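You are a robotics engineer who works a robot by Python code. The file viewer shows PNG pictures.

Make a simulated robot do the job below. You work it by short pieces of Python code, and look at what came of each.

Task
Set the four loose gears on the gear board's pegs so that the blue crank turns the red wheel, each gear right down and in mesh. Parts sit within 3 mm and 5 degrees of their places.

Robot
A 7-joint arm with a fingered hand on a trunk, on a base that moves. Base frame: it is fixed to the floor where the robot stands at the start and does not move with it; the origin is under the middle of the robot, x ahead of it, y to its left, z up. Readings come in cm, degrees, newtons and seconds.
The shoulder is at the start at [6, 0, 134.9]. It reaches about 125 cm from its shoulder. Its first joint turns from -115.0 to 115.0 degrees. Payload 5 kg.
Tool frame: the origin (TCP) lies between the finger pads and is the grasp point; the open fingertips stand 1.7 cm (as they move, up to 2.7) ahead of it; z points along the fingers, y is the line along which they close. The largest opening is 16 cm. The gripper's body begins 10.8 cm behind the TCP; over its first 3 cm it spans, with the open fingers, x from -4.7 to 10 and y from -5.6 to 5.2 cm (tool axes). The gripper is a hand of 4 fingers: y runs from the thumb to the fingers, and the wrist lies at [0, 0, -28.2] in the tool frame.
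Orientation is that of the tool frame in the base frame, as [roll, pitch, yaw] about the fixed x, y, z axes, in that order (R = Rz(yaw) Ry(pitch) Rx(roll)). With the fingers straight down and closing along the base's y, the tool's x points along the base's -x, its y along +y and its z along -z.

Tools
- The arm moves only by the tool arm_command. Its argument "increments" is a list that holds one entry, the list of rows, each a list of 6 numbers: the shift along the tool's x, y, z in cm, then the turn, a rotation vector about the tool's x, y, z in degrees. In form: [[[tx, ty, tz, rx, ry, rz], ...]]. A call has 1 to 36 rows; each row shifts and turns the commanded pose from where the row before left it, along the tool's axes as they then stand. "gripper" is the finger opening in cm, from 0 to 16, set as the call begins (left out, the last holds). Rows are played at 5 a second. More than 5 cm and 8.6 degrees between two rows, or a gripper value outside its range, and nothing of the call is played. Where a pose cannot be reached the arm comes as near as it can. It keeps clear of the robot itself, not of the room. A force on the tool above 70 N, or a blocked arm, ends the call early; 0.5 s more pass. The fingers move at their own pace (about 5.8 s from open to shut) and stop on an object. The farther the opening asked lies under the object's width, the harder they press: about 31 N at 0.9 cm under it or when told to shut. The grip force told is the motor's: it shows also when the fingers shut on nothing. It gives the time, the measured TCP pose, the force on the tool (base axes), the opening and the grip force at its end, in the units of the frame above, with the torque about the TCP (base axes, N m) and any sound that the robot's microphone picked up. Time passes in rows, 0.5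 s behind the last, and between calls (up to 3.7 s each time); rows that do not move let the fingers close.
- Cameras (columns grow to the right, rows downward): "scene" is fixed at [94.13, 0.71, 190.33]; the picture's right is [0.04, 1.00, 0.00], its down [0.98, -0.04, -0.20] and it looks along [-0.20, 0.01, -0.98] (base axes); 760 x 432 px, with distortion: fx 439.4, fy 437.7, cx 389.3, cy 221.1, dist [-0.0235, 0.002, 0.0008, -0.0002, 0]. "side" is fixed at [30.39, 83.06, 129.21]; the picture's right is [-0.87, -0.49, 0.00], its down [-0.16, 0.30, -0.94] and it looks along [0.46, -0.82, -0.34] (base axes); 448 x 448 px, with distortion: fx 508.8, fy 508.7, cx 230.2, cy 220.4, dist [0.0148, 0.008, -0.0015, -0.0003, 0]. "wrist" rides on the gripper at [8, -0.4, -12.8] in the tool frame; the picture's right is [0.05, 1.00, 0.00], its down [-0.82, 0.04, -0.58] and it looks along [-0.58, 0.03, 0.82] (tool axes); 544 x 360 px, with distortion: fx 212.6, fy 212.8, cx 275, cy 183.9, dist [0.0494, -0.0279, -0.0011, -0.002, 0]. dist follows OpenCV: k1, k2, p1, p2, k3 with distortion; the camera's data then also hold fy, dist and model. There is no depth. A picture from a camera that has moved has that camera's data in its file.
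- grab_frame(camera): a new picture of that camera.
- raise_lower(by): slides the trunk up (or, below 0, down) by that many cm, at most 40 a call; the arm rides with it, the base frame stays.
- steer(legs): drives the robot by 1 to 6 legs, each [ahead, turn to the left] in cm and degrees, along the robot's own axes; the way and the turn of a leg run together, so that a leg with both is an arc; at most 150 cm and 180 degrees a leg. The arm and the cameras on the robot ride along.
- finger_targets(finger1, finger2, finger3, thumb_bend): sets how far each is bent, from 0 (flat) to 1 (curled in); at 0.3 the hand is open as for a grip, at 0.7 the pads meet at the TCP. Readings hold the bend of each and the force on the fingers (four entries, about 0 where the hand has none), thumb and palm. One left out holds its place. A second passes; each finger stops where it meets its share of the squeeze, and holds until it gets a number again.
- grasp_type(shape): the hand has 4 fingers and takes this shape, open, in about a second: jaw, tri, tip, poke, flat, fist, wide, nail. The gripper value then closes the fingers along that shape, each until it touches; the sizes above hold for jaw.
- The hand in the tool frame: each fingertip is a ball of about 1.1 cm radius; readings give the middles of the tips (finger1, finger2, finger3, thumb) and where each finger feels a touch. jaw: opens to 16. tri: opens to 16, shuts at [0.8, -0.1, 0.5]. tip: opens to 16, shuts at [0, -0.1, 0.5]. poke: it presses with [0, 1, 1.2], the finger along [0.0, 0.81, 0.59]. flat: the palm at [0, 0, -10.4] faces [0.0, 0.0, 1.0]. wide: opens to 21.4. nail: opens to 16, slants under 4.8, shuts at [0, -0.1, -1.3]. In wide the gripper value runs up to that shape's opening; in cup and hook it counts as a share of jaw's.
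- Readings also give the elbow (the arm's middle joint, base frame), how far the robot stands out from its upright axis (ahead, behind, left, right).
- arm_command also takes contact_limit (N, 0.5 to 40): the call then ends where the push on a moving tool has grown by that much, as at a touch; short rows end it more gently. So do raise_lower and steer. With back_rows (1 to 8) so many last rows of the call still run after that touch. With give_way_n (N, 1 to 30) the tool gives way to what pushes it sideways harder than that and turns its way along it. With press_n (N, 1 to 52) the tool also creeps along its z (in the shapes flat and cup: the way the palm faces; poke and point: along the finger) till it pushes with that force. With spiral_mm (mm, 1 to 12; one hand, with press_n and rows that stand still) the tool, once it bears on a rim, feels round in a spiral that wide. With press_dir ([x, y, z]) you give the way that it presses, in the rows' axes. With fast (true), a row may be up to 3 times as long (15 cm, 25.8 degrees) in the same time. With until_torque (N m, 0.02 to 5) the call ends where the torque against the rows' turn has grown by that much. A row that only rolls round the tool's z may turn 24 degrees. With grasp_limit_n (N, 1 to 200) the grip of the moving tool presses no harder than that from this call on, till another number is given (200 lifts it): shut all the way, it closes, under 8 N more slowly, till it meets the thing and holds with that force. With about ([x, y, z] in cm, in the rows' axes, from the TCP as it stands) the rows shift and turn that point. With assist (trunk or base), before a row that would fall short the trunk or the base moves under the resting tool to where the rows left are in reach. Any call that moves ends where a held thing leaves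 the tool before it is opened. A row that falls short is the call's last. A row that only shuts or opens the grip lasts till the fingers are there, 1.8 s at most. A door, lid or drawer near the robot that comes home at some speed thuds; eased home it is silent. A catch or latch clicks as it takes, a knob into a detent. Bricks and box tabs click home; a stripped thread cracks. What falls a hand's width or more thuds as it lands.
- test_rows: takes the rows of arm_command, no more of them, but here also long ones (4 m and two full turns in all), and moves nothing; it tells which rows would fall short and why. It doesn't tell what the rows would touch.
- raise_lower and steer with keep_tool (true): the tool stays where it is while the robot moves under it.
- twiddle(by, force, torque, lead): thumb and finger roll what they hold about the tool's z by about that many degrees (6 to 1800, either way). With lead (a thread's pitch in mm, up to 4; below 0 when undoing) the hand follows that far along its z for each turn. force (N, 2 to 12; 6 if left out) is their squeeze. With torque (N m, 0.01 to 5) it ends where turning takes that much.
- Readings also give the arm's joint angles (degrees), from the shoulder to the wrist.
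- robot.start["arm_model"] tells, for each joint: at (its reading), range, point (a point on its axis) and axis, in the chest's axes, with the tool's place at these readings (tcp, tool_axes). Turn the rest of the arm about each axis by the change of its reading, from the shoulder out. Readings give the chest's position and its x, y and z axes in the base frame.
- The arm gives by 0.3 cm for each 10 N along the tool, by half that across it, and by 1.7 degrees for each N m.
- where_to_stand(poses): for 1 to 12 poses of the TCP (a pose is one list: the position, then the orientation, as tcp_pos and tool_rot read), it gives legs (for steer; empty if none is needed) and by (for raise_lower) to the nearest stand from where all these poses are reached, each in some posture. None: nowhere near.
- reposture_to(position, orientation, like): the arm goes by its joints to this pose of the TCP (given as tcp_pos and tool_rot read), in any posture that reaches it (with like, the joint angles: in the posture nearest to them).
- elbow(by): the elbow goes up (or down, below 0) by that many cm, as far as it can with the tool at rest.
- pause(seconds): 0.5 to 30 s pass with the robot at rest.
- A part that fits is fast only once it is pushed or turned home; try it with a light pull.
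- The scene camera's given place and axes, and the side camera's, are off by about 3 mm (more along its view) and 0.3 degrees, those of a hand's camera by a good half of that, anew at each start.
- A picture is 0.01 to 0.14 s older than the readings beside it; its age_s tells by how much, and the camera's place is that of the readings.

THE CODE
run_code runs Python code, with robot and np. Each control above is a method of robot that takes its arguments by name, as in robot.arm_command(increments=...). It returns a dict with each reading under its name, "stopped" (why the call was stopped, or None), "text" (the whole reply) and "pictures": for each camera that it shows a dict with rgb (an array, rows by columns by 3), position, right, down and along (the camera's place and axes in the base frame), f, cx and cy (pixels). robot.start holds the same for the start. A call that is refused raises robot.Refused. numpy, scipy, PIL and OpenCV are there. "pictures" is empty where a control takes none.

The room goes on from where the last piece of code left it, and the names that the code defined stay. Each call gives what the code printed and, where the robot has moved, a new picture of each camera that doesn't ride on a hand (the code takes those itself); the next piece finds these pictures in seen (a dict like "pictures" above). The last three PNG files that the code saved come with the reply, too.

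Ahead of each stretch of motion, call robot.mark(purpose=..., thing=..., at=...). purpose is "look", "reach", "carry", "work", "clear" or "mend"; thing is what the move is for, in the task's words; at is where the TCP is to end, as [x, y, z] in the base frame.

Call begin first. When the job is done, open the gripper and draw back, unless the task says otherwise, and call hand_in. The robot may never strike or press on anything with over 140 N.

Request:
begin()

```text
The code runs in /workdir/runs/start0.
time: 0.0
tcp_pos: [56.6, -29.69, 111.99]
tool_rot: [180.0, 0.1, 180.0]
contact_force: [-0.7, 0.2, 0.0]
torque: [0.01, 0.02, 0.01]
finger_gap: 16.0
grasp_force: 0.0
shape: jaw
bend: [0.3, 0.3, 0.3, 0.3]
finger forces: [0.0, 0.0, 0.0, 0.0, 0.0, 0.0]
fingertips: [[2.96, 8.99, 0.68], [-0.06, 8.95, 0.72], [-3.04, 9.01, 0.7], [0.02, -9.21, 0.36]]
joint angles: [50.9, 32.9, 25.4, 115.2, -22.9, 36.7, -100.5]
elbow: [26.53, -22.66, 174.72]
trunk travel left (down, up): [-70.4, 28.6]
robot x, y, heading: [-0.06, 0.02, -0.0]
stands out: [62.7, 31.0, 35.0, 40.4]
chest position: [0.08, 0.01, 134.84]
chest axes: [[1.0, 0.0, -0.0001], [0.0, 1.0, 0.0001], [0.0001, -0.0001, 1.0]]
at 0 s; pictures: scene, side
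```

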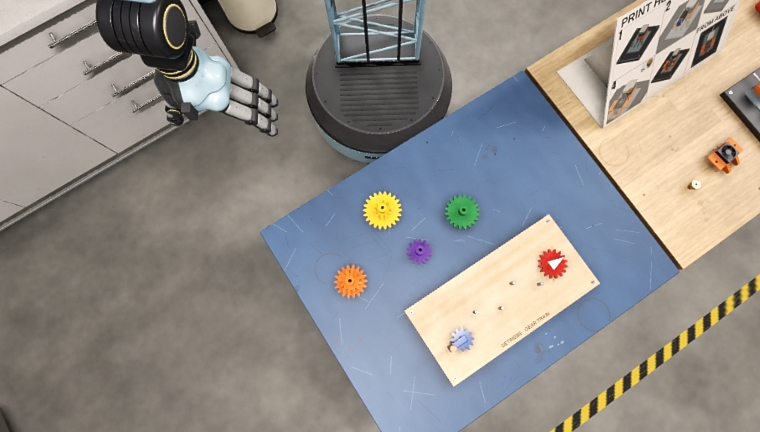

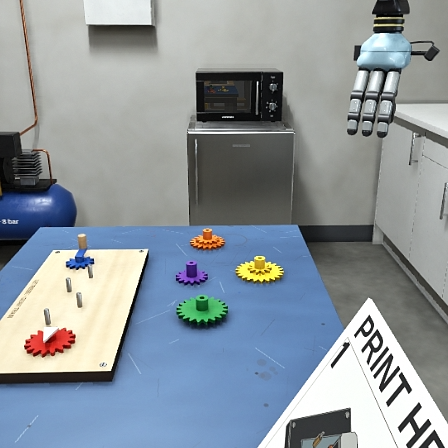

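```python
import cv2
from PIL import Image
print(robot.start.keys())
for k,v in robot.start['pictures'].items():
    print(k,{a:(b if a!='rgb' else b.shape) for a,b in v.items()})
print(robot.start['arm_model'])
P=robot.start['pictures']
def crop(img,x0,y0,x1,y1,s,name):
    c=cv2.resize(np.ascontiguousarray(img[y0:y1,x0:x1]),None,fx=s,fy=s,interpolation=cv2.INTER_CUBIC)
    Image.fromarray(np.clip(c,0,255).astype(np.uint8)).save(name)
crop(P['scene']['rgb'],320,170,620,400,5,'a.png')
crop(P['side']['rgb'],0,210,300,400,5,'b.png')
w=robot.grab_frame(camera='wrist')
print(w['text'])
Image.fromarray(w['pictures']['wrist']['rgb']).save('c.png')
```

```text
dict_keys(['stopped', 'text', 'time', 'tcp_pos', 'tool_rot', 'contact_force', 'torque', 'finger_gap', 'grasp_force', 'shape', 'bend', 'finger forces', 'fingertips', 'joint angles', 'elbow', 'trunk travel left (down, up)', 'robot x, y, heading', 'stands out', 'chest position', 'chest axes', 'pictures', 'arm_model'])
scene {'position': array([ 94.13,   0.71, 190.33]), 'right': array([0.0362, 0.9993, 0.    ]), 'down': array([ 0.9788, -0.0355, -0.2018]), 'along': array([-0.2016,  0.0073, -0.9794]), 'f': 439.4, 'cx': 389.3, 'cy': 221.1, 'fy': 437.7, 'dist': array([-0.0235,  0.002 ,  0.0008, -0.0002,  0.    ]), 'model': 'radial', 'age_s': 0.037, 'rgb': (432, 760, 3)}
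wrist {'position': array([ 48.51, -29.87, 124.88]), 'right': array([-5.310e-02,  9.986e-01,  9.000e-04]), 'down': array([0.8153, 0.0429, 0.5774]), 'along': array([ 0.5765,  0.0314, -0.8164]), 'f': 212.6, 'cx': 275.0, 'cy': 183.9, 'fy': 212.8, 'dist': array([ 0.0494, -0.0279, -0.0011, -0.002 ,  0.    ]), 'model': 'radial', 'age_s': 0.048, 'rgb': (360, 544, 3)}
side {'position': array([ 30.39,  83.06, 129.21]), 'right': array([-0.8733, -0.4872,  0.    ]), 'down': array([-0.1648,  0.2954, -0.941 ]), 'along': array([ 0.4585, -0.8218, -0.3383]), 'f': 508.8, 'cx': 230.2, 'cy': 220.4, 'fy': 508.7, 'dist': array([ 0.0148,  0.008 , -0.0015, -0.0003,  0.    ]), 'model': 'radial', 'age_s': 0.041, 'rgb': (448, 448, 3)}
{'at': [50.87, 32.92, 25.35, 115.22, -22.85, 36.67, -100.51], 'range': [[-112.0, 112.0], [-18.0, 155.0], [-147.0, 147.0], [2.0, 147.0], [-164.0, 164.0], [-115.0, 115.0], [-172.0, 172.0]], 'point': [[5.99, 0.01, -9.99], [5.99, 0.01, 0.01], [11.13, -6.3, 12.58], [26.61, -22.41, 39.79], [38.11, -26.24, 30.34], [56.52, -29.64, 5.21], [56.52, -29.63, -1.79]], 'axis': [[0.0001, -0.0001, -1.0], [0.7757, 0.631, 0.0], [0.3429, -0.4216, 0.8395], [0.4742, 0.8491, 0.2327], [0.5875, -0.1084, -0.802], [0.1823, 0.9832, 0.0007], [0.0004, 0.0007, -1.0]], 'slides': [False, False, False, False, False, False, False], 'tcp': [56.53, -29.62, -22.96], 'tool_axes': [[-1.0, 0.0, -0.0004], [0.0, 1.0, 0.0007], [0.0004, 0.0007, -1.0]]}
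taken
at 0 s; pictures: a.png, b.png, c.png
```

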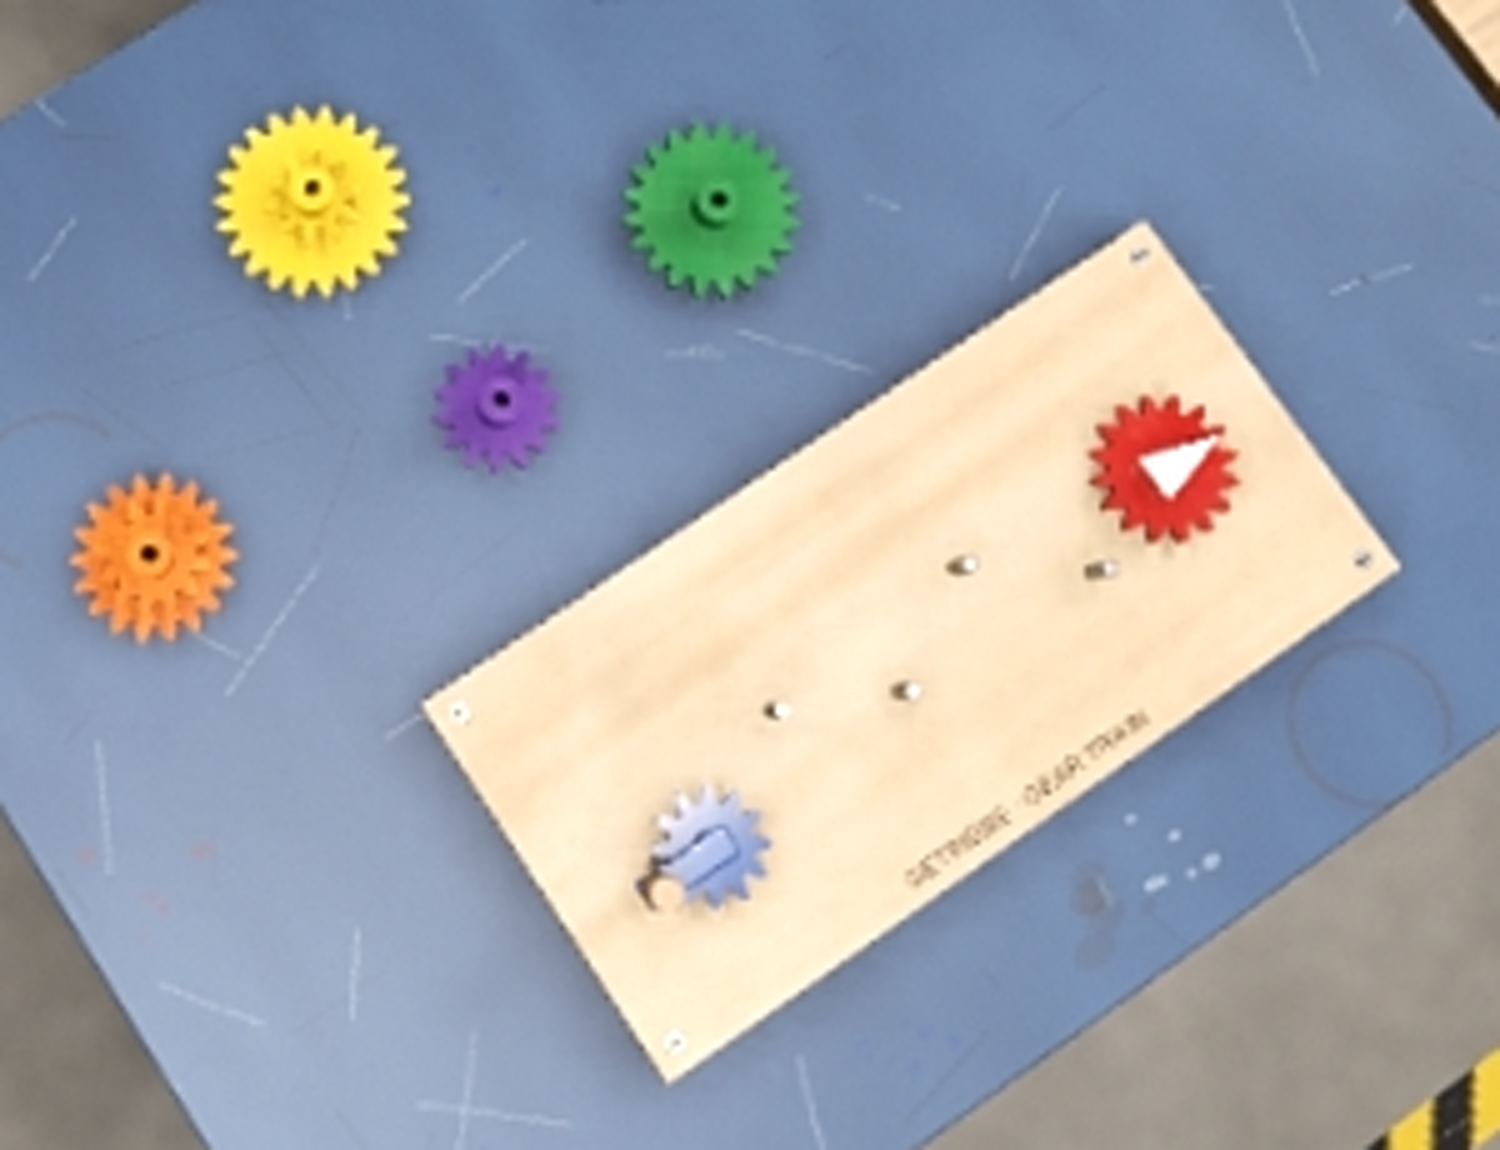

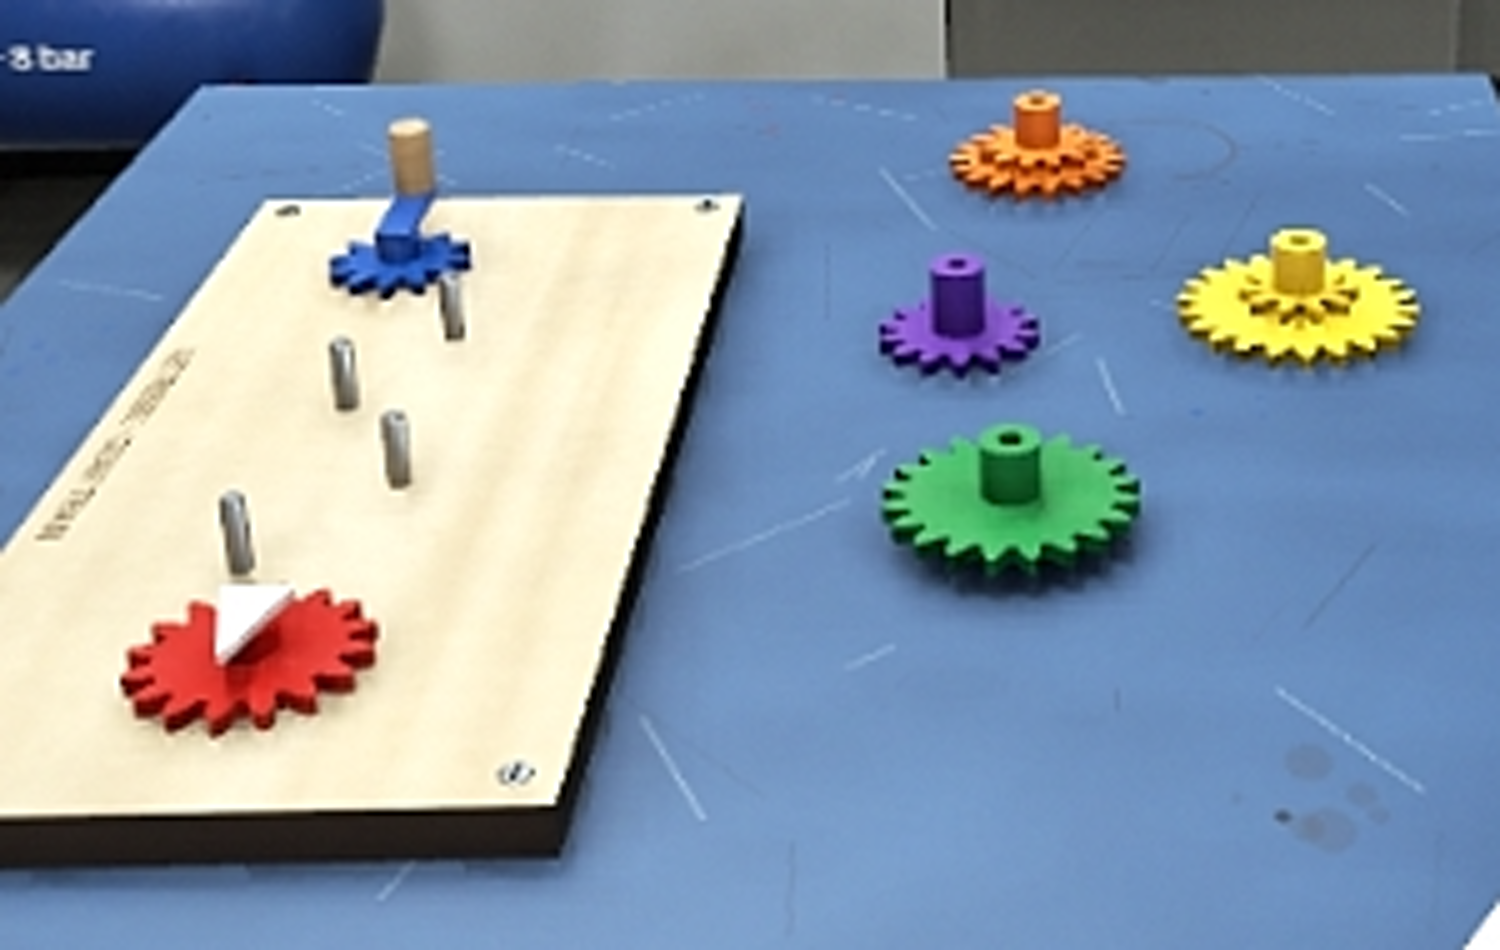

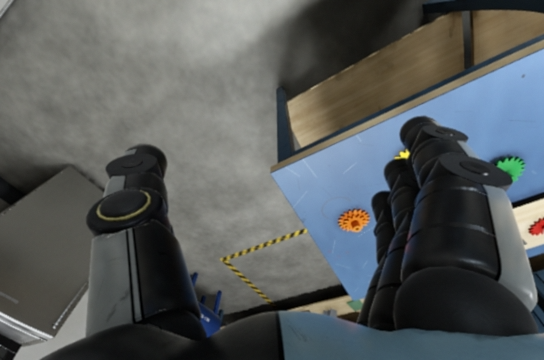

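```python
def avg(cam,n=8):
    fr=[robot.grab_frame(camera=cam)['pictures'][cam] for _ in range(n)]
    d=dict(fr[-1]); d['rgb']=np.mean([f['rgb'].astype(np.float32) for f in fr],0)
    return d
S0=avg('scene'); D0=avg('side')
print(np.abs(S0['rgb']-P['scene']['rgb']).mean())
def K(c): return np.array([[c['f'],0,c['cx']],[0,c.get('fy',c['f']),c['cy']],[0,0,1.]])
def Rc(c): return np.array([c['right'],c['down'],c['along']])
def ray(c,uv):
    p=cv2.undistortPoints(np.array([[uv]],dtype=np.float64),K(c),np.array(c['dist'])).ravel()
    d=Rc(c).T@np.array([p[0],p[1],1]); return d/np.linalg.norm(d)
def proj(c,X):
    X=np.atleast_2d(X).astype(float); Y=(X-c['position'])@Rc(c).T
    return cv2.projectPoints(Y,np.zeros(3),np.zeros(3),K(c),np.array(c['dist']))[0].reshape(-1,2)
def onz(c,uv,z):
    d=ray(c,uv); return c['position']+d*(z-c['position'][2])/d[2]
def tri(obs):
    A=np.zeros((3,3));b=np.zeros(3)
    for c,uv in obs:
        d=ray(c,uv);M=np.eye(3)-np.outer(d,d);A+=M;b+=M@c['position']
    X=np.linalg.solve(A,b)
    return X,[np.round(proj(c,X)[0]-uv,1) for c,uv in obs]
sa=lambda x,y:((x+.5)/5-.5+320,(y+.5)/5-.5+170)
sb=lambda x,y:((x+.5)/5-.5,(y+.5)/5-.5+210)
pairs=dict(yel=((312,187),(1298,239)),gre=((718,200),(1009,437)),pur=((502,399),(957,263)),ora=((149,553),(1038,100)),
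 p1=((782,710),(450,279)),p2=((912,690),(342,343)),p3=((969,564),(395,416)),p4=((1109,568),(232,497)),
 c1=((423,706),(743,196)),c2=((1145,220),(556,803)),c3=((668,1085),(267,199)),knob=((664,893),(409,127)),s1=((459,712),(706,206)),s2=((1140,256),(516,773)),s3=((675,1042),(288,210)),tip=((1224,436),(219,660)))
for k,(a,b) in pairs.items():
    X,r=tri([(S0,sa(*a)),(D0,sb(*b))]);print(k,X.round(2),r)
print(tri([(S0,(260,232)),(D0,sb(1487,75))]))
crop(S0['rgb'],325,180,495,310,9,'a.png')
crop(D0['rgb'],165,220,295,340,11,'b.png')
crop(S0['rgb'],430,235,590,370,9,'c.png')
```

```text
0.67283124
yel [ 6.990e+01 -1.000e-02  8.852e+01] [array([0.6, 1. ]), array([ 1.3, -0.3])]
gre [71.2  19.29 88.49] [array([0.6, 0.8]), array([ 1.4, -0.2])]
pur [80.38  8.51 88.52] [array([0.6, 0.8]), array([ 1.1, -0.1])]
ora [86.95 -8.1  88.51] [array([0.5, 0.8]), array([ 0.9, -0.1])]
p1 [95.07 20.37 89.29] [array([0.6, 0.6]), array([1., 0.])]
p2 [94.41 26.32 89.38] [array([0.7, 0.6]), array([1.1, 0.1])]
p3 [88.84 29.41 89.37] [array([0.6, 0.6]), array([1.1, 0. ])]
p4 [89.28 35.83 89.4 ] [array([0.7, 0.6]), array([1.4, 0.1])]
c1 [94.25  4.22 86.85] [array([0.3, 0.4]), array([ 0.5, -0. ])]
c2 [72.51 40.23 86.87] [array([0.6, 0.6]), array([ 1.6, -0.1])]
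c3 [111.36  14.49  86.95] [array([0.5, 0.5]), array([0.7, 0.1])]
knob [102.7   14.25  91.8 ] [array([0.9, 0.9]), array([1.3, 0.1])]
s1 [94.68  5.95 86.94] [array([0.7, 0.8]), array([ 1.1, -0. ])]
s2 [74.31 39.78 86.93] [array([0.7, 0.7]), array([ 1.7, -0.1])]
s3 [109.56  14.95  86.99] [array([0.7, 0.7]), array([1. , 0.1])]
tip [83.28 41.94 88.91] [array([0.3, 0.3]), array([0.6, 0. ])]
(array([ 74.12690014, -30.07425568,  84.94166611]), [array([0.3, 0.5]), array([ 0.5, -0.1])])
at 0 s; pictures: a.png, b.png, c.png
```

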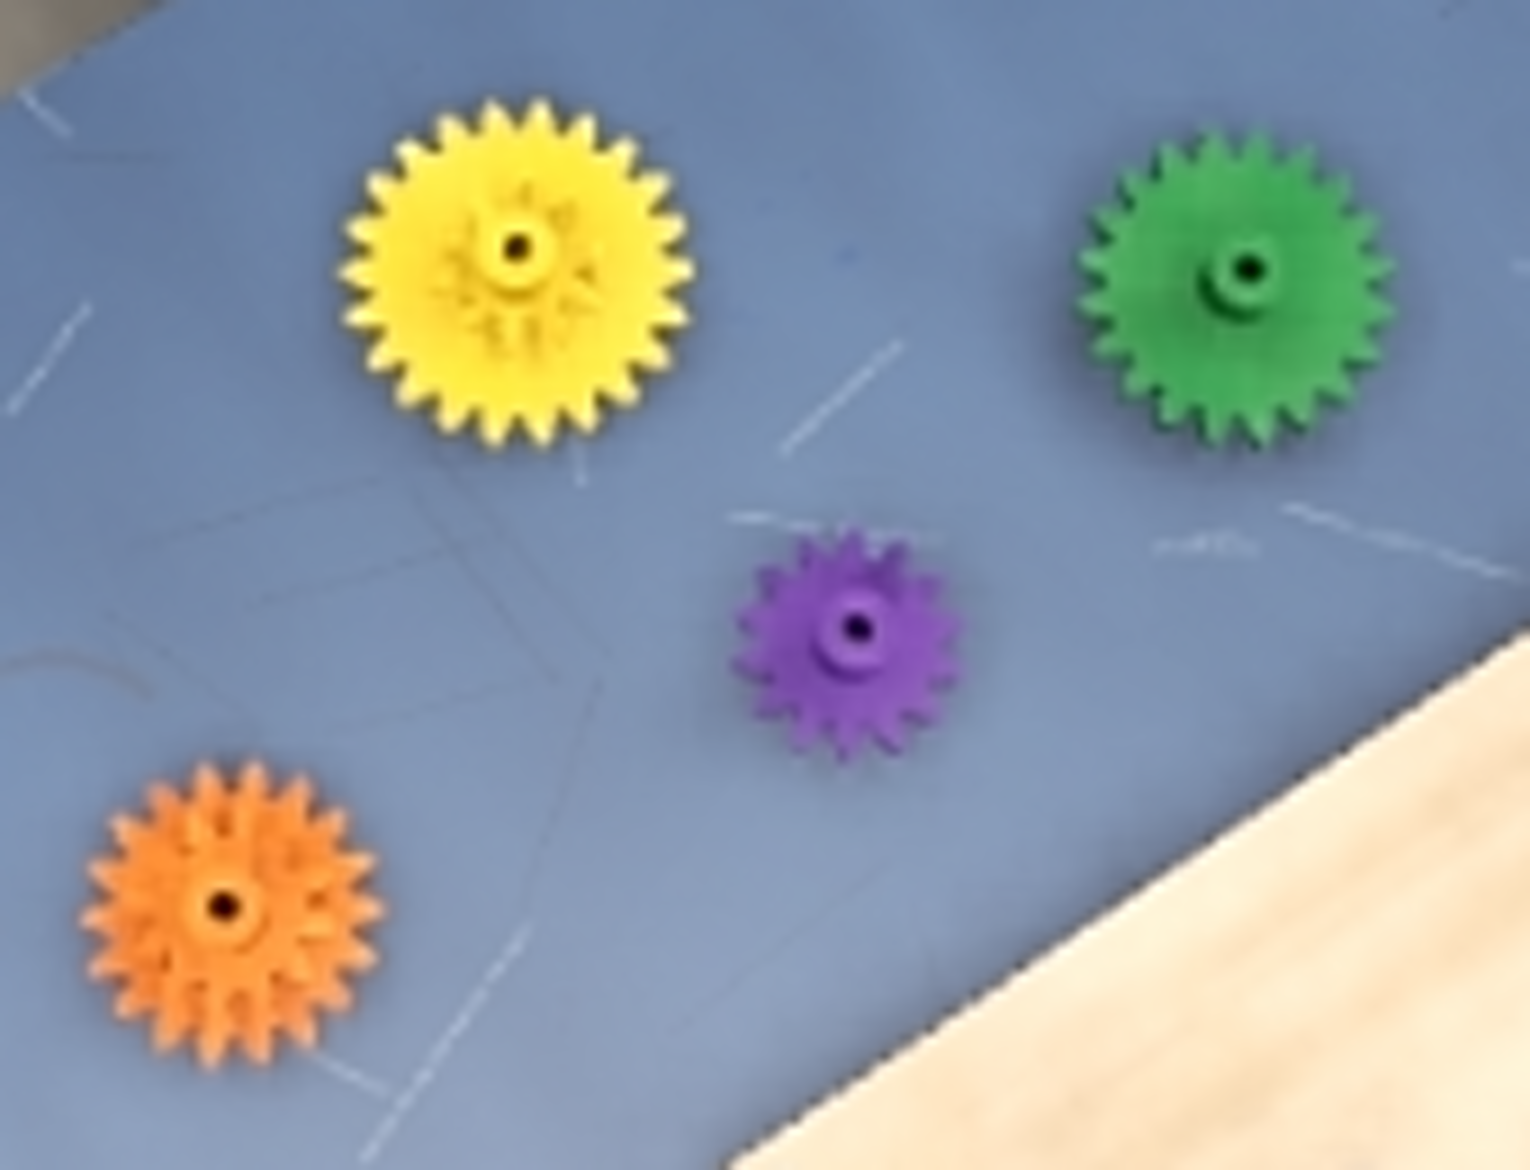

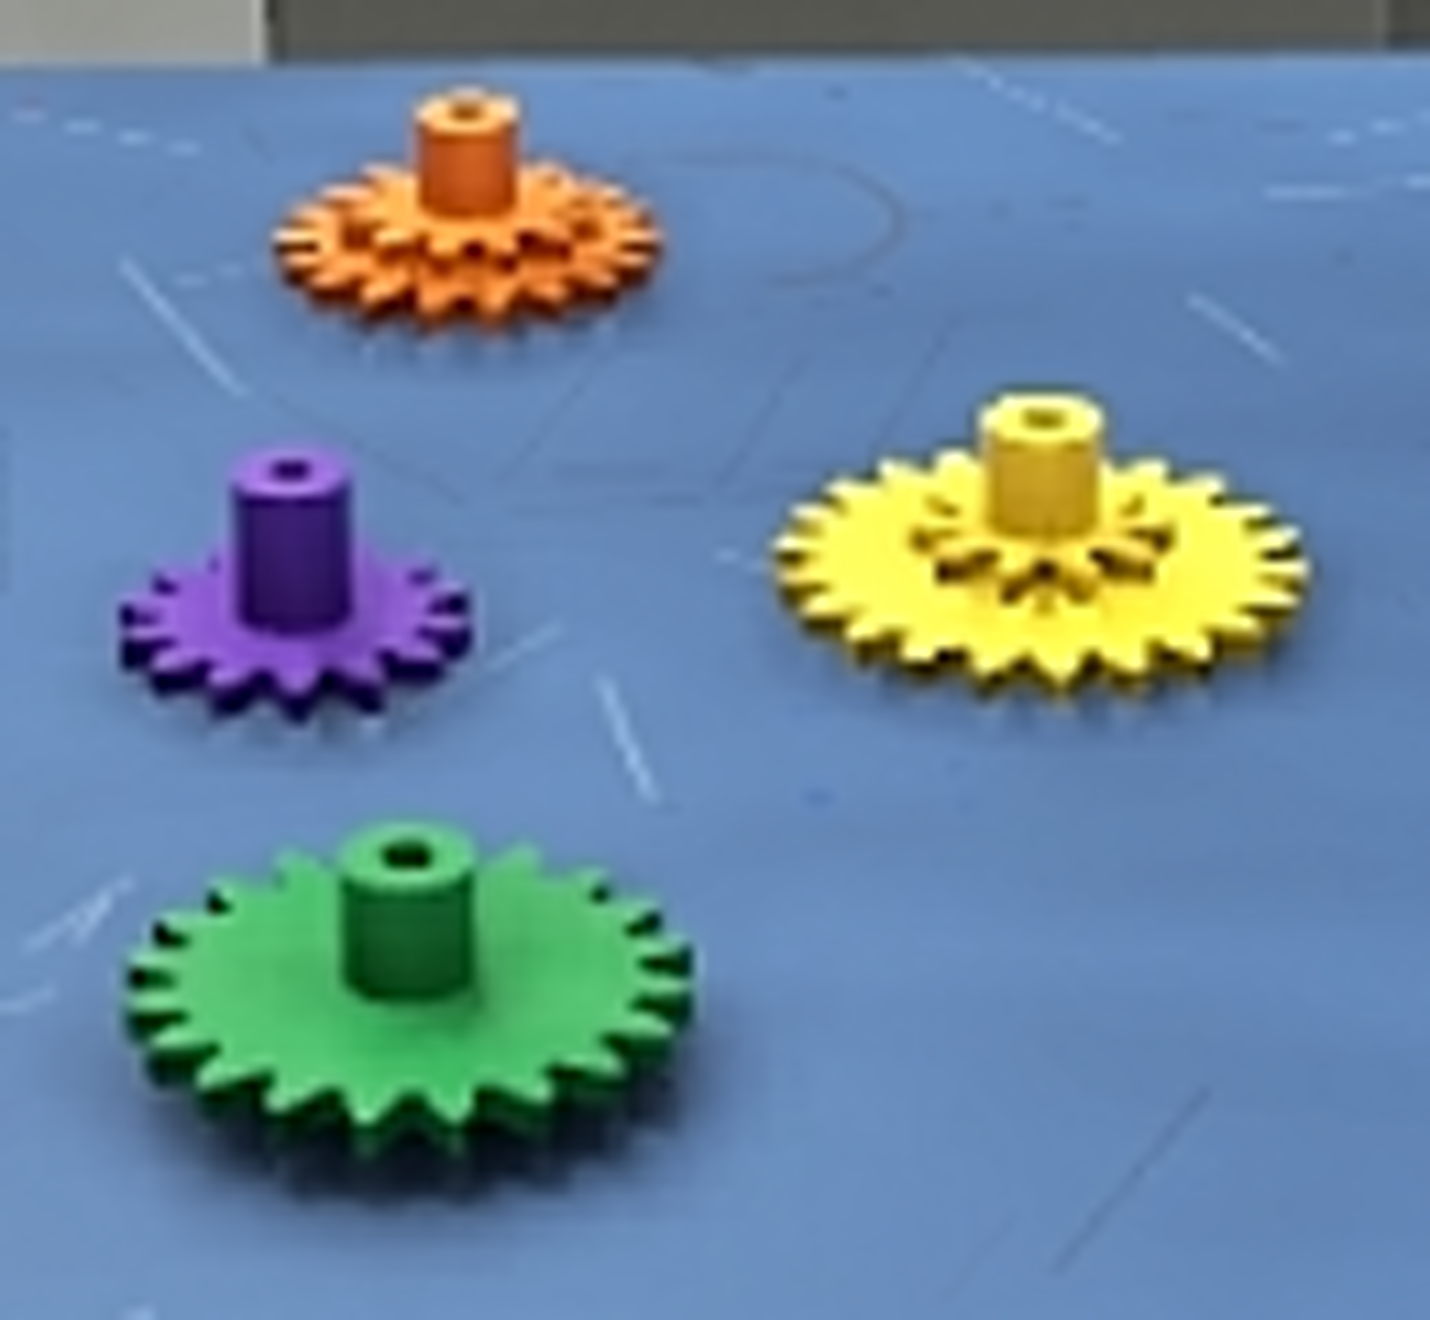

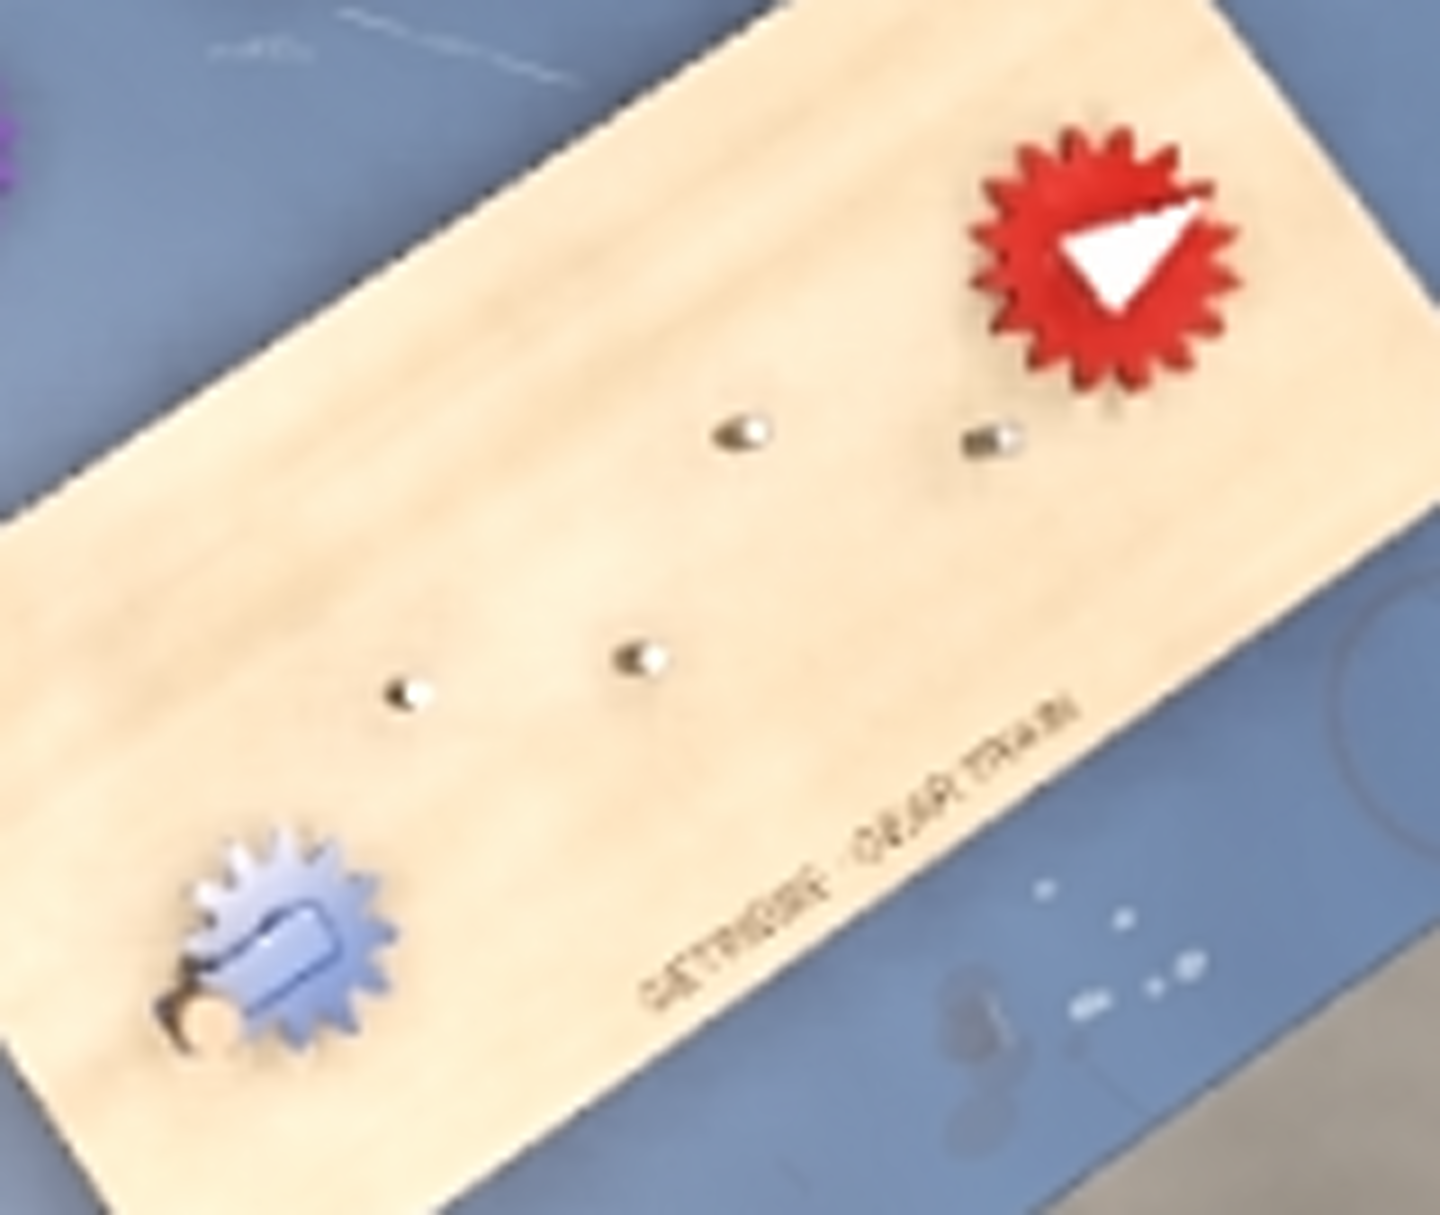

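```python
from scipy.ndimage import map_coordinates
from scipy.optimize import least_squares, minimize
def samp(c,X):
    sh=X.shape[:-1]; uv=proj(c,X.reshape(-1,3))
    return np.stack([map_coordinates(c['rgb'][...,i].astype(float),[uv[:,1],uv[:,0]],order=1,mode='nearest') for i in range(3)],-1).reshape(*sh,3)
def rect(c,cx,cy,z,hx,hy,ppc):
    xs=np.arange(-hx,hx,1/ppc)+cx; ys=np.arange(-hy,hy,1/ppc)+cy
    X=np.stack(list(np.meshgrid(xs,ys,indexing='ij'))+[np.full((len(xs),len(ys)),z)],-1)
    uv=projf(c,X.reshape(-1,3)).reshape(len(xs),len(ys),2).astype(np.float32)
    return np.clip(cv2.remap(c['rgb'].astype(np.float32),uv[...,0],uv[...,1],cv2.INTER_CUBIC),0,255).astype(np.uint8)
def projf(c,X):
    X=np.atleast_2d(X); Y=(X-c['position'])@Rc(c).T
    x=Y[:,0]/Y[:,2];y=Y[:,1]/Y[:,2];k1,k2,p1,p2,k3=c['dist'];r2=x*x+y*y
    g=1+k1*r2+k2*r2*r2+k3*r2**3
    xd=x*g+2*p1*x*y+p2*(r2+2*x*x); yd=y*g+p1*(r2+2*y*y)+2*p2*x*y
    return np.stack([c['f']*xd+c['cx'],c['fy']*yd+c['cy']],-1)
proj=projf
def gearfit(c,uv,z,R0):
    C=onz(c,uv,z)[:2]
    th=np.linspace(0,2*np.pi,720,endpoint=False)
    for it in range(4):
        rs=np.arange(R0-1.1,R0+0.5,0.02)
        X=np.stack([C[0]+rs[None]*np.cos(th[:,None]),C[1]+rs[None]*np.sin(th[:,None]),np.full((720,len(rs)),z)],-1)
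        I=samp(c,X); fg=np.median(I[:,:3].reshape(-1,3),0); bg=np.median(I[:,-3:].reshape(-1,3),0)
        a=np.clip(((I-bg)@(fg-bg))/((fg-bg)@(fg-bg)),0,1)
        r=rs[0]+(a>0.5).sum(1)*0.02
        F=np.fft.rfft(r)/720
        C=C+np.array([2*F[1].real,-2*F[1].imag])
    n=8+np.argmax(np.abs(F[8:40]))
    return C.round(2),n,round(r.mean(),2),round(np.percentile(r,96),2),round(np.percentile(r,4),2),round((-np.degrees(np.angle(F[n]))/n)%(360/n),1)
for k,uv,z,R0 in [('yel',(382,210),85.6,4.8),('gre',(462,211.5),86.4,4.4),('pur',(419,251),85.6,3.2),('ora',(350.5,281),85.6,4.0),('red',(552.5,263.5),87.5,3.6),('blu',(461.5,339),87.5,2.8)]:
    print(k,gearfit(S0,uv,z,R0))
Image.fromarray(rect(S0,92,28,87.5,14,18,40)).save('a.png')
crop(D0['rgb'],10,225,130,370,10,'b.png')
```

```text
yel (array([69.64, -0.19]), np.int64(22), np.float64(4.44), np.float64(4.76), np.float64(4.08), np.float64(6.4))
gre (array([71.02, 19.11]), np.int64(20), np.float64(4.13), np.float64(4.3), np.float64(4.0), np.float64(5.6))
pur (array([80.21,  8.27]), np.int64(14), np.float64(2.9), np.float64(3.12), np.float64(2.68), np.float64(20.9))
ora (array([86.77, -8.25]), np.int64(18), np.float64(3.63), np.float64(3.84), np.float64(3.42), np.float64(9.9))
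red (array([84.54, 39.29]), np.int64(16), np.float64(3.28), np.float64(3.62), np.float64(2.9), np.float64(8.7))
blu (array([101.33,  17.02]), np.int64(10), np.float64(2.33), np.float64(3.2), np.float64(1.7), np.float64(31.4))
at 0 s; pictures: a.png, b.png
```

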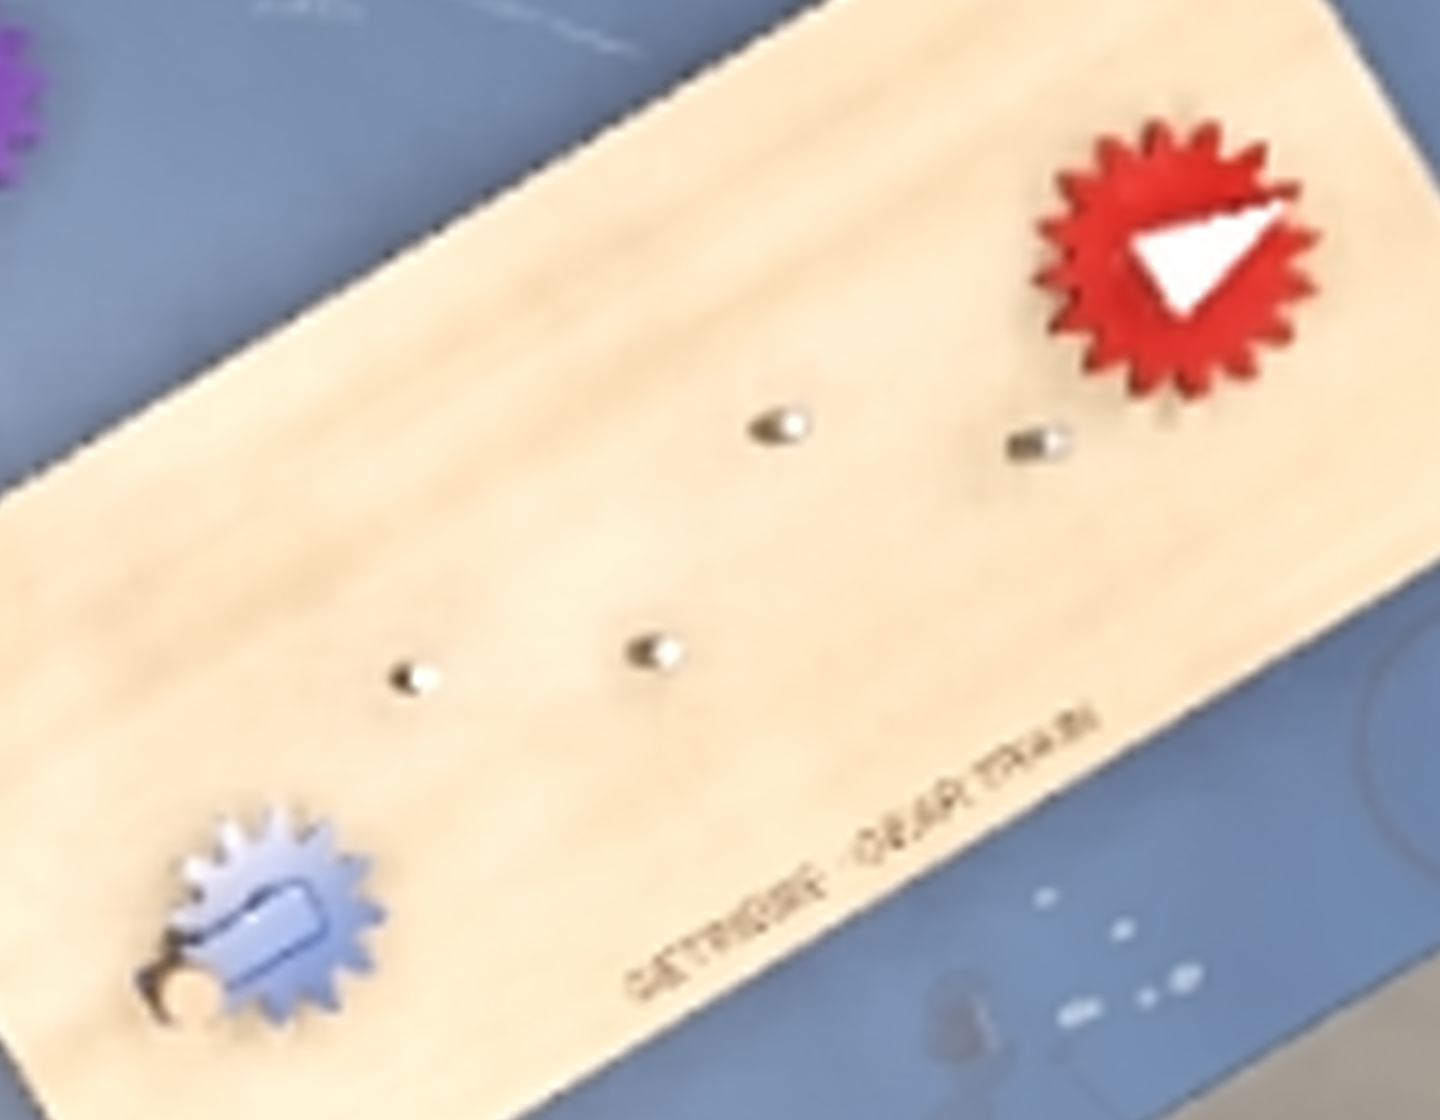

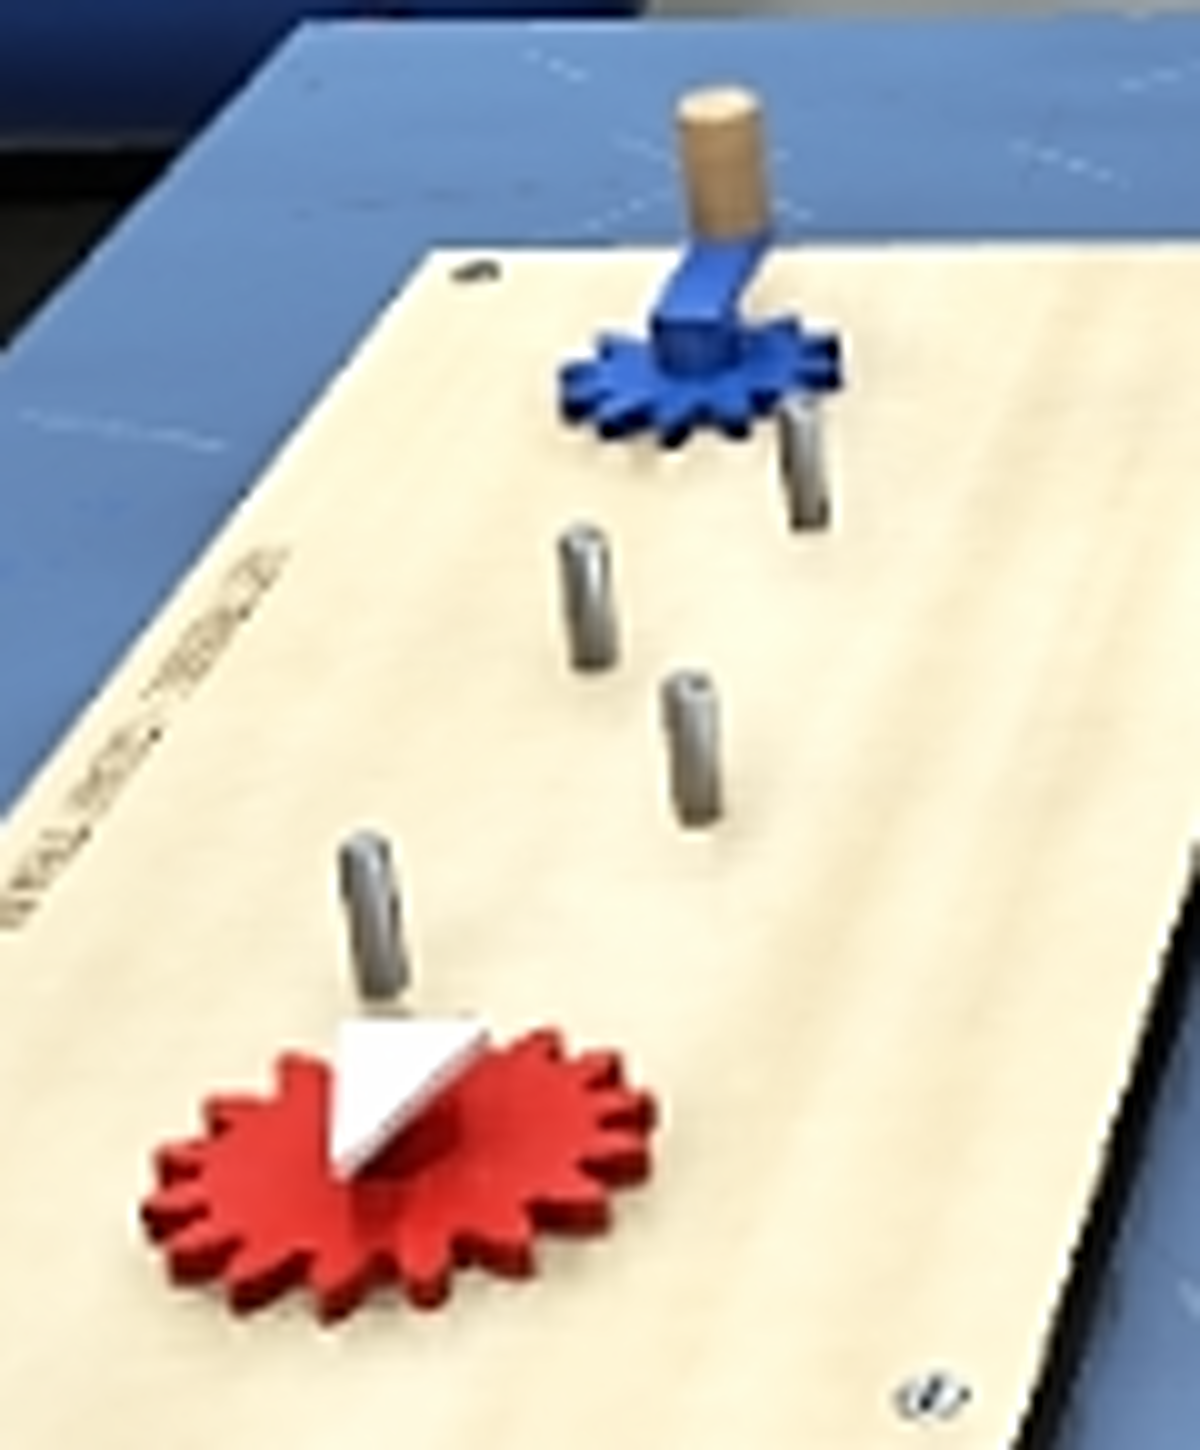

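```python
from scipy.spatial.transform import Rotation as Ro, Slerp
def Rm(rpy): return Ro.from_euler('xyz',rpy,degrees=True).as_matrix()
def Rdown(yaw): return Rm([180,0,yaw])
last=robot.start
cmdP=np.array(last['tcp_pos'],float); cmdR=Rm(last['tool_rot'])
def rows_from(poses,P0,R0):
    rows=[]
    for p,R in poses:
        rows.append([float(v) for v in np.r_[R0.T@(p-P0),Ro.from_matrix(R0.T@R).as_rotvec(degrees=True)]])
        P0,R0=p,R
    return rows
for nm,p,y in [('p4',(89.2,35.8,96),180),('p4',(89.2,35.8,90),180),('p1',(95,20.3,90),180),('p2',(94.3,26.2,90),140),('p2',(94.3,26.2,96),140)]:
    r=robot.test_rows(increments=[rows_from([(np.array([80.3,8.4,96]),Rdown(180)),(np.array(p),Rdown(y))],cmdP,cmdR)])
    print(nm,r['text'])
print(robot.where_to_stand(poses=[[94.3,26.2,90,180,0,140],[95,20.3,90,180,0,180],[89.2,35.8,90,180,0,180],[69.8,0,88,180,0,180],[86.9,-8.2,88,180,0,180]])['text'])
w=P['wrist']; print(cmdR.T@(w['position']-cmdP), Rc(w)@cmdR)
```

```text
p4 every row is in reach
fingertips at the last pose, as now bent (base frame): [[86.1, 44.9, 95.3], [89.1, 44.9, 95.3], [92.1, 44.9, 95.3], [89.1, 26.7, 95.6]]
p4 every row is in reach
fingertips at the last pose, as now bent (base frame): [[86.1, 44.9, 89.3], [89.1, 44.9, 89.3], [92.1, 44.9, 89.3], [89.1, 26.7, 89.6]]
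p1 every row is in reach
fingertips at the last pose, as now bent (base frame): [[91.9, 29.4, 89.3], [94.9, 29.4, 89.3], [97.9, 29.4, 89.2], [94.9, 11.2, 89.5]]
p2 every row is in reach
fingertips at the last pose, as now bent (base frame): [[97.7, 35.1, 89.3], [100.0, 33.2, 89.2], [102.3, 31.2, 89.2], [88.3, 19.2, 89.6]]
p2 every row is in reach
fingertips at the last pose, as now bent (base frame): [[97.7, 35.1, 95.3], [100.0, 33.2, 95.2], [102.3, 31.2, 95.2], [88.3, 19.2, 95.6]]
legs: [[0.0, 26.6], [16.77, 0.0], [0.0, -26.6]]
by: 0.0
[  8.0674904   -0.18       -12.90410007] [[ 5.30983483e-02  9.98600000e-01 -9.92675565e-04]
 [-8.16306511e-01  4.29000000e-02 -5.75976154e-01]
 [-5.75074236e-01  3.14000000e-02  8.17404938e-01]]
at 0 s; pictures: scene, side
```

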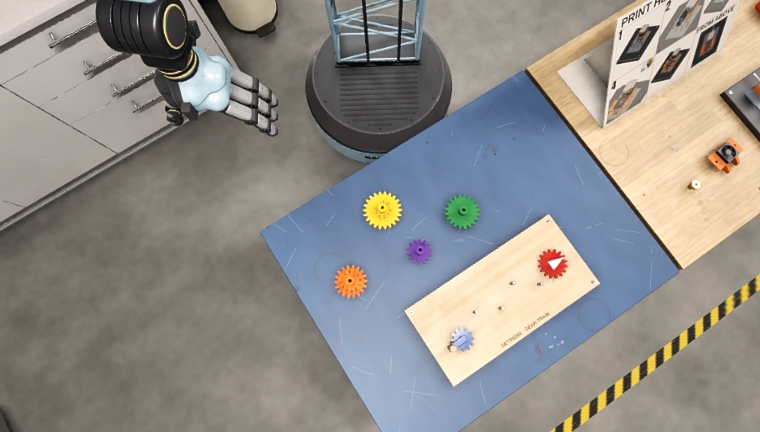

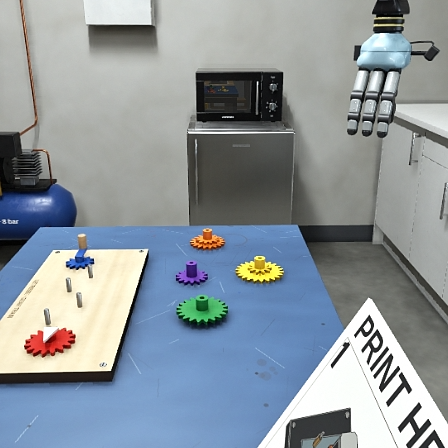

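```python
cmdP=np.array([56.53,-29.61,111.98]); cmdR=Rdown(180)
LOG=[]
def show(r):
    print({k:r[k] for k in ['stopped','time','tcp_pos','tool_rot','contact_force','torque','finger_gap','grasp_force','finger forces','fingertips','joint angles','chest position'] if k in r})
def path(way,R1,step=3.0,astep=5.0,nmin=3,smooth=0):
    # smooth path from the commanded pose through the waypoints
    pts=np.array([cmdP]+[np.array(w,float) for w in way])
    for _ in range(smooth):
        q=[pts[0]]
        for i in range(len(pts)-1):
            a,b=pts[i],pts[i+1]; L=np.linalg.norm(b-a); t=min(0.25,2.5/max(L,1e-6))
            if i>0:q.append(a+(b-a)*t)
            if i<len(pts)-2:q.append(b-(b-a)*t)
        q.append(pts[-1]); pts=np.array(q)
    s=np.r_[0,np.cumsum(np.linalg.norm(np.diff(pts,axis=0),axis=1))]
    ang=np.degrees(Ro.from_matrix(cmdR.T@R1).magnitude())
    n=int(max(nmin,np.ceil(1.5*s[-1]/step),np.ceil(1.5*ang/astep)))
    n=min(n,36)
    t=np.arange(1,n+1)/n; u=3*t*t-2*t**3
    sl=Slerp([0,1],Ro.from_matrix([cmdR,R1]))
    return [(np.array([np.interp(x*s[-1],s,pts[:,j]) for j in range(3)]),sl(min(x,1)).as_matrix()) for x in u]
def go(way,yaw=None,R=None,hold=0,step=3.0,astep=5.0,nmin=3,smooth=0,**kw):
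    global cmdP,cmdR,last
    R1=R if R is not None else (cmdR if yaw is None else Rdown(yaw))
    poses=path(way,R1,step,astep,nmin,smooth)
    rows=rows_from(poses,cmdP,cmdR)+[[0.]*6]*hold
    last=robot.arm_command(increments=[rows],**kw)
    if last['stopped']:
        cmdP=np.array(last['tcp_pos'],float); cmdR=R1; print(last['text'])
    else: cmdP,cmdR=poses[-1]
    LOG.append((cmdP.copy(),cmdR.copy(),{k:v for k,v in last.items() if k!='pictures'}))
    show(last); return last
def save(c,name,s=2.5,box=None):
    h,w=c['rgb'].shape[:2]; b=box or (0,0,w,h); crop(c['rgb'],*b,s,name)
robot.mark(purpose='reach',thing='purple gear',at=[80.3,8.4,88.2])
r=robot.grasp_type(shape='tip'); print(r['text'])
go([(80.3,8.4,95)],yaw=180,step=4,gripper=5.5,hold=2)
W1=avg('wrist',6); save(W1,'a.png')
print({a:b for a,b in W1.items() if a!='rgb'})
```

```text
time: 0.9
tcp_pos: [56.6, -29.69, 111.99]
tool_rot: [179.9, 0.1, 180.0]
contact_force: [0.1, 0.4, 0.4]
torque: [0.03, 0.03, 0.01]
finger_gap: 16.0
grasp_force: 0.2
shape: tip
bend: [0.01, 0.3, 0.01, 0.25]
finger forces: [0.0, 0.0, 0.0, 0.0, 0.0, 0.0]
fingertips: [[3.05, 12.45, -1.42], [-0.06, 8.95, 0.72], [-3.02, 12.39, -1.4], [-0.01, -9.31, 0.35]]
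joint angles: [50.9, 32.9, 25.4, 115.2, -22.8, 36.7, -100.5]
elbow: [26.53, -22.66, 174.72]
trunk travel left (down, up): [-70.4, 28.6]
robot x, y, heading: [-0.06, 0.02, -0.0]
stands out: [62.7, 31.0, 35.0, 40.5]
chest position: [0.08, 0.01, 134.84]
chest axes: [[1.0, 0.0, -0.0001], [0.0, 1.0, 0.0001], [0.0001, -0.0001, 1.0]]
{'stopped': None, 'time': 5.0, 'tcp_pos': [80.26, 8.38, 95.07], 'tool_rot': [180.0, 0.1, 180.0], 'contact_force': [0.4, -0.3, -0.9], 'torque': [0.0, -0.01, -0.03], 'finger_gap': 5.49, 'grasp_force': 0.0, 'finger forces': [0.0, 0.0, 0.1, 0.0, 0.1, 0.1], 'fingertips': [[2.98, 12.4, -1.49], [0.03, 3.7, 0.59], [-3.03, 12.45, -1.52], [0.07, -4.14, 0.29]], 'joint angles': [5.6, 59.1, 18.2, 86.9, -25.6, 38.2, -65.4], 'chest position': [0.08, 0.03, 134.84]}
{'position': array([ 72.33,   7.98, 107.93]), 'right': array([-5.120e-02,  9.987e-01,  2.000e-04]), 'down': array([0.8157, 0.0417, 0.5769]), 'along': array([ 0.5762,  0.0298, -0.8168]), 'f': 212.6, 'cx': 275.0, 'cy': 183.9, 'fy': 212.8, 'dist': array([ 0.0494, -0.0279, -0.0011, -0.002 ,  0.    ]), 'model': 'radial', 'age_s': 0.032}
at 5 s; pictures: scene, side, a.png
```

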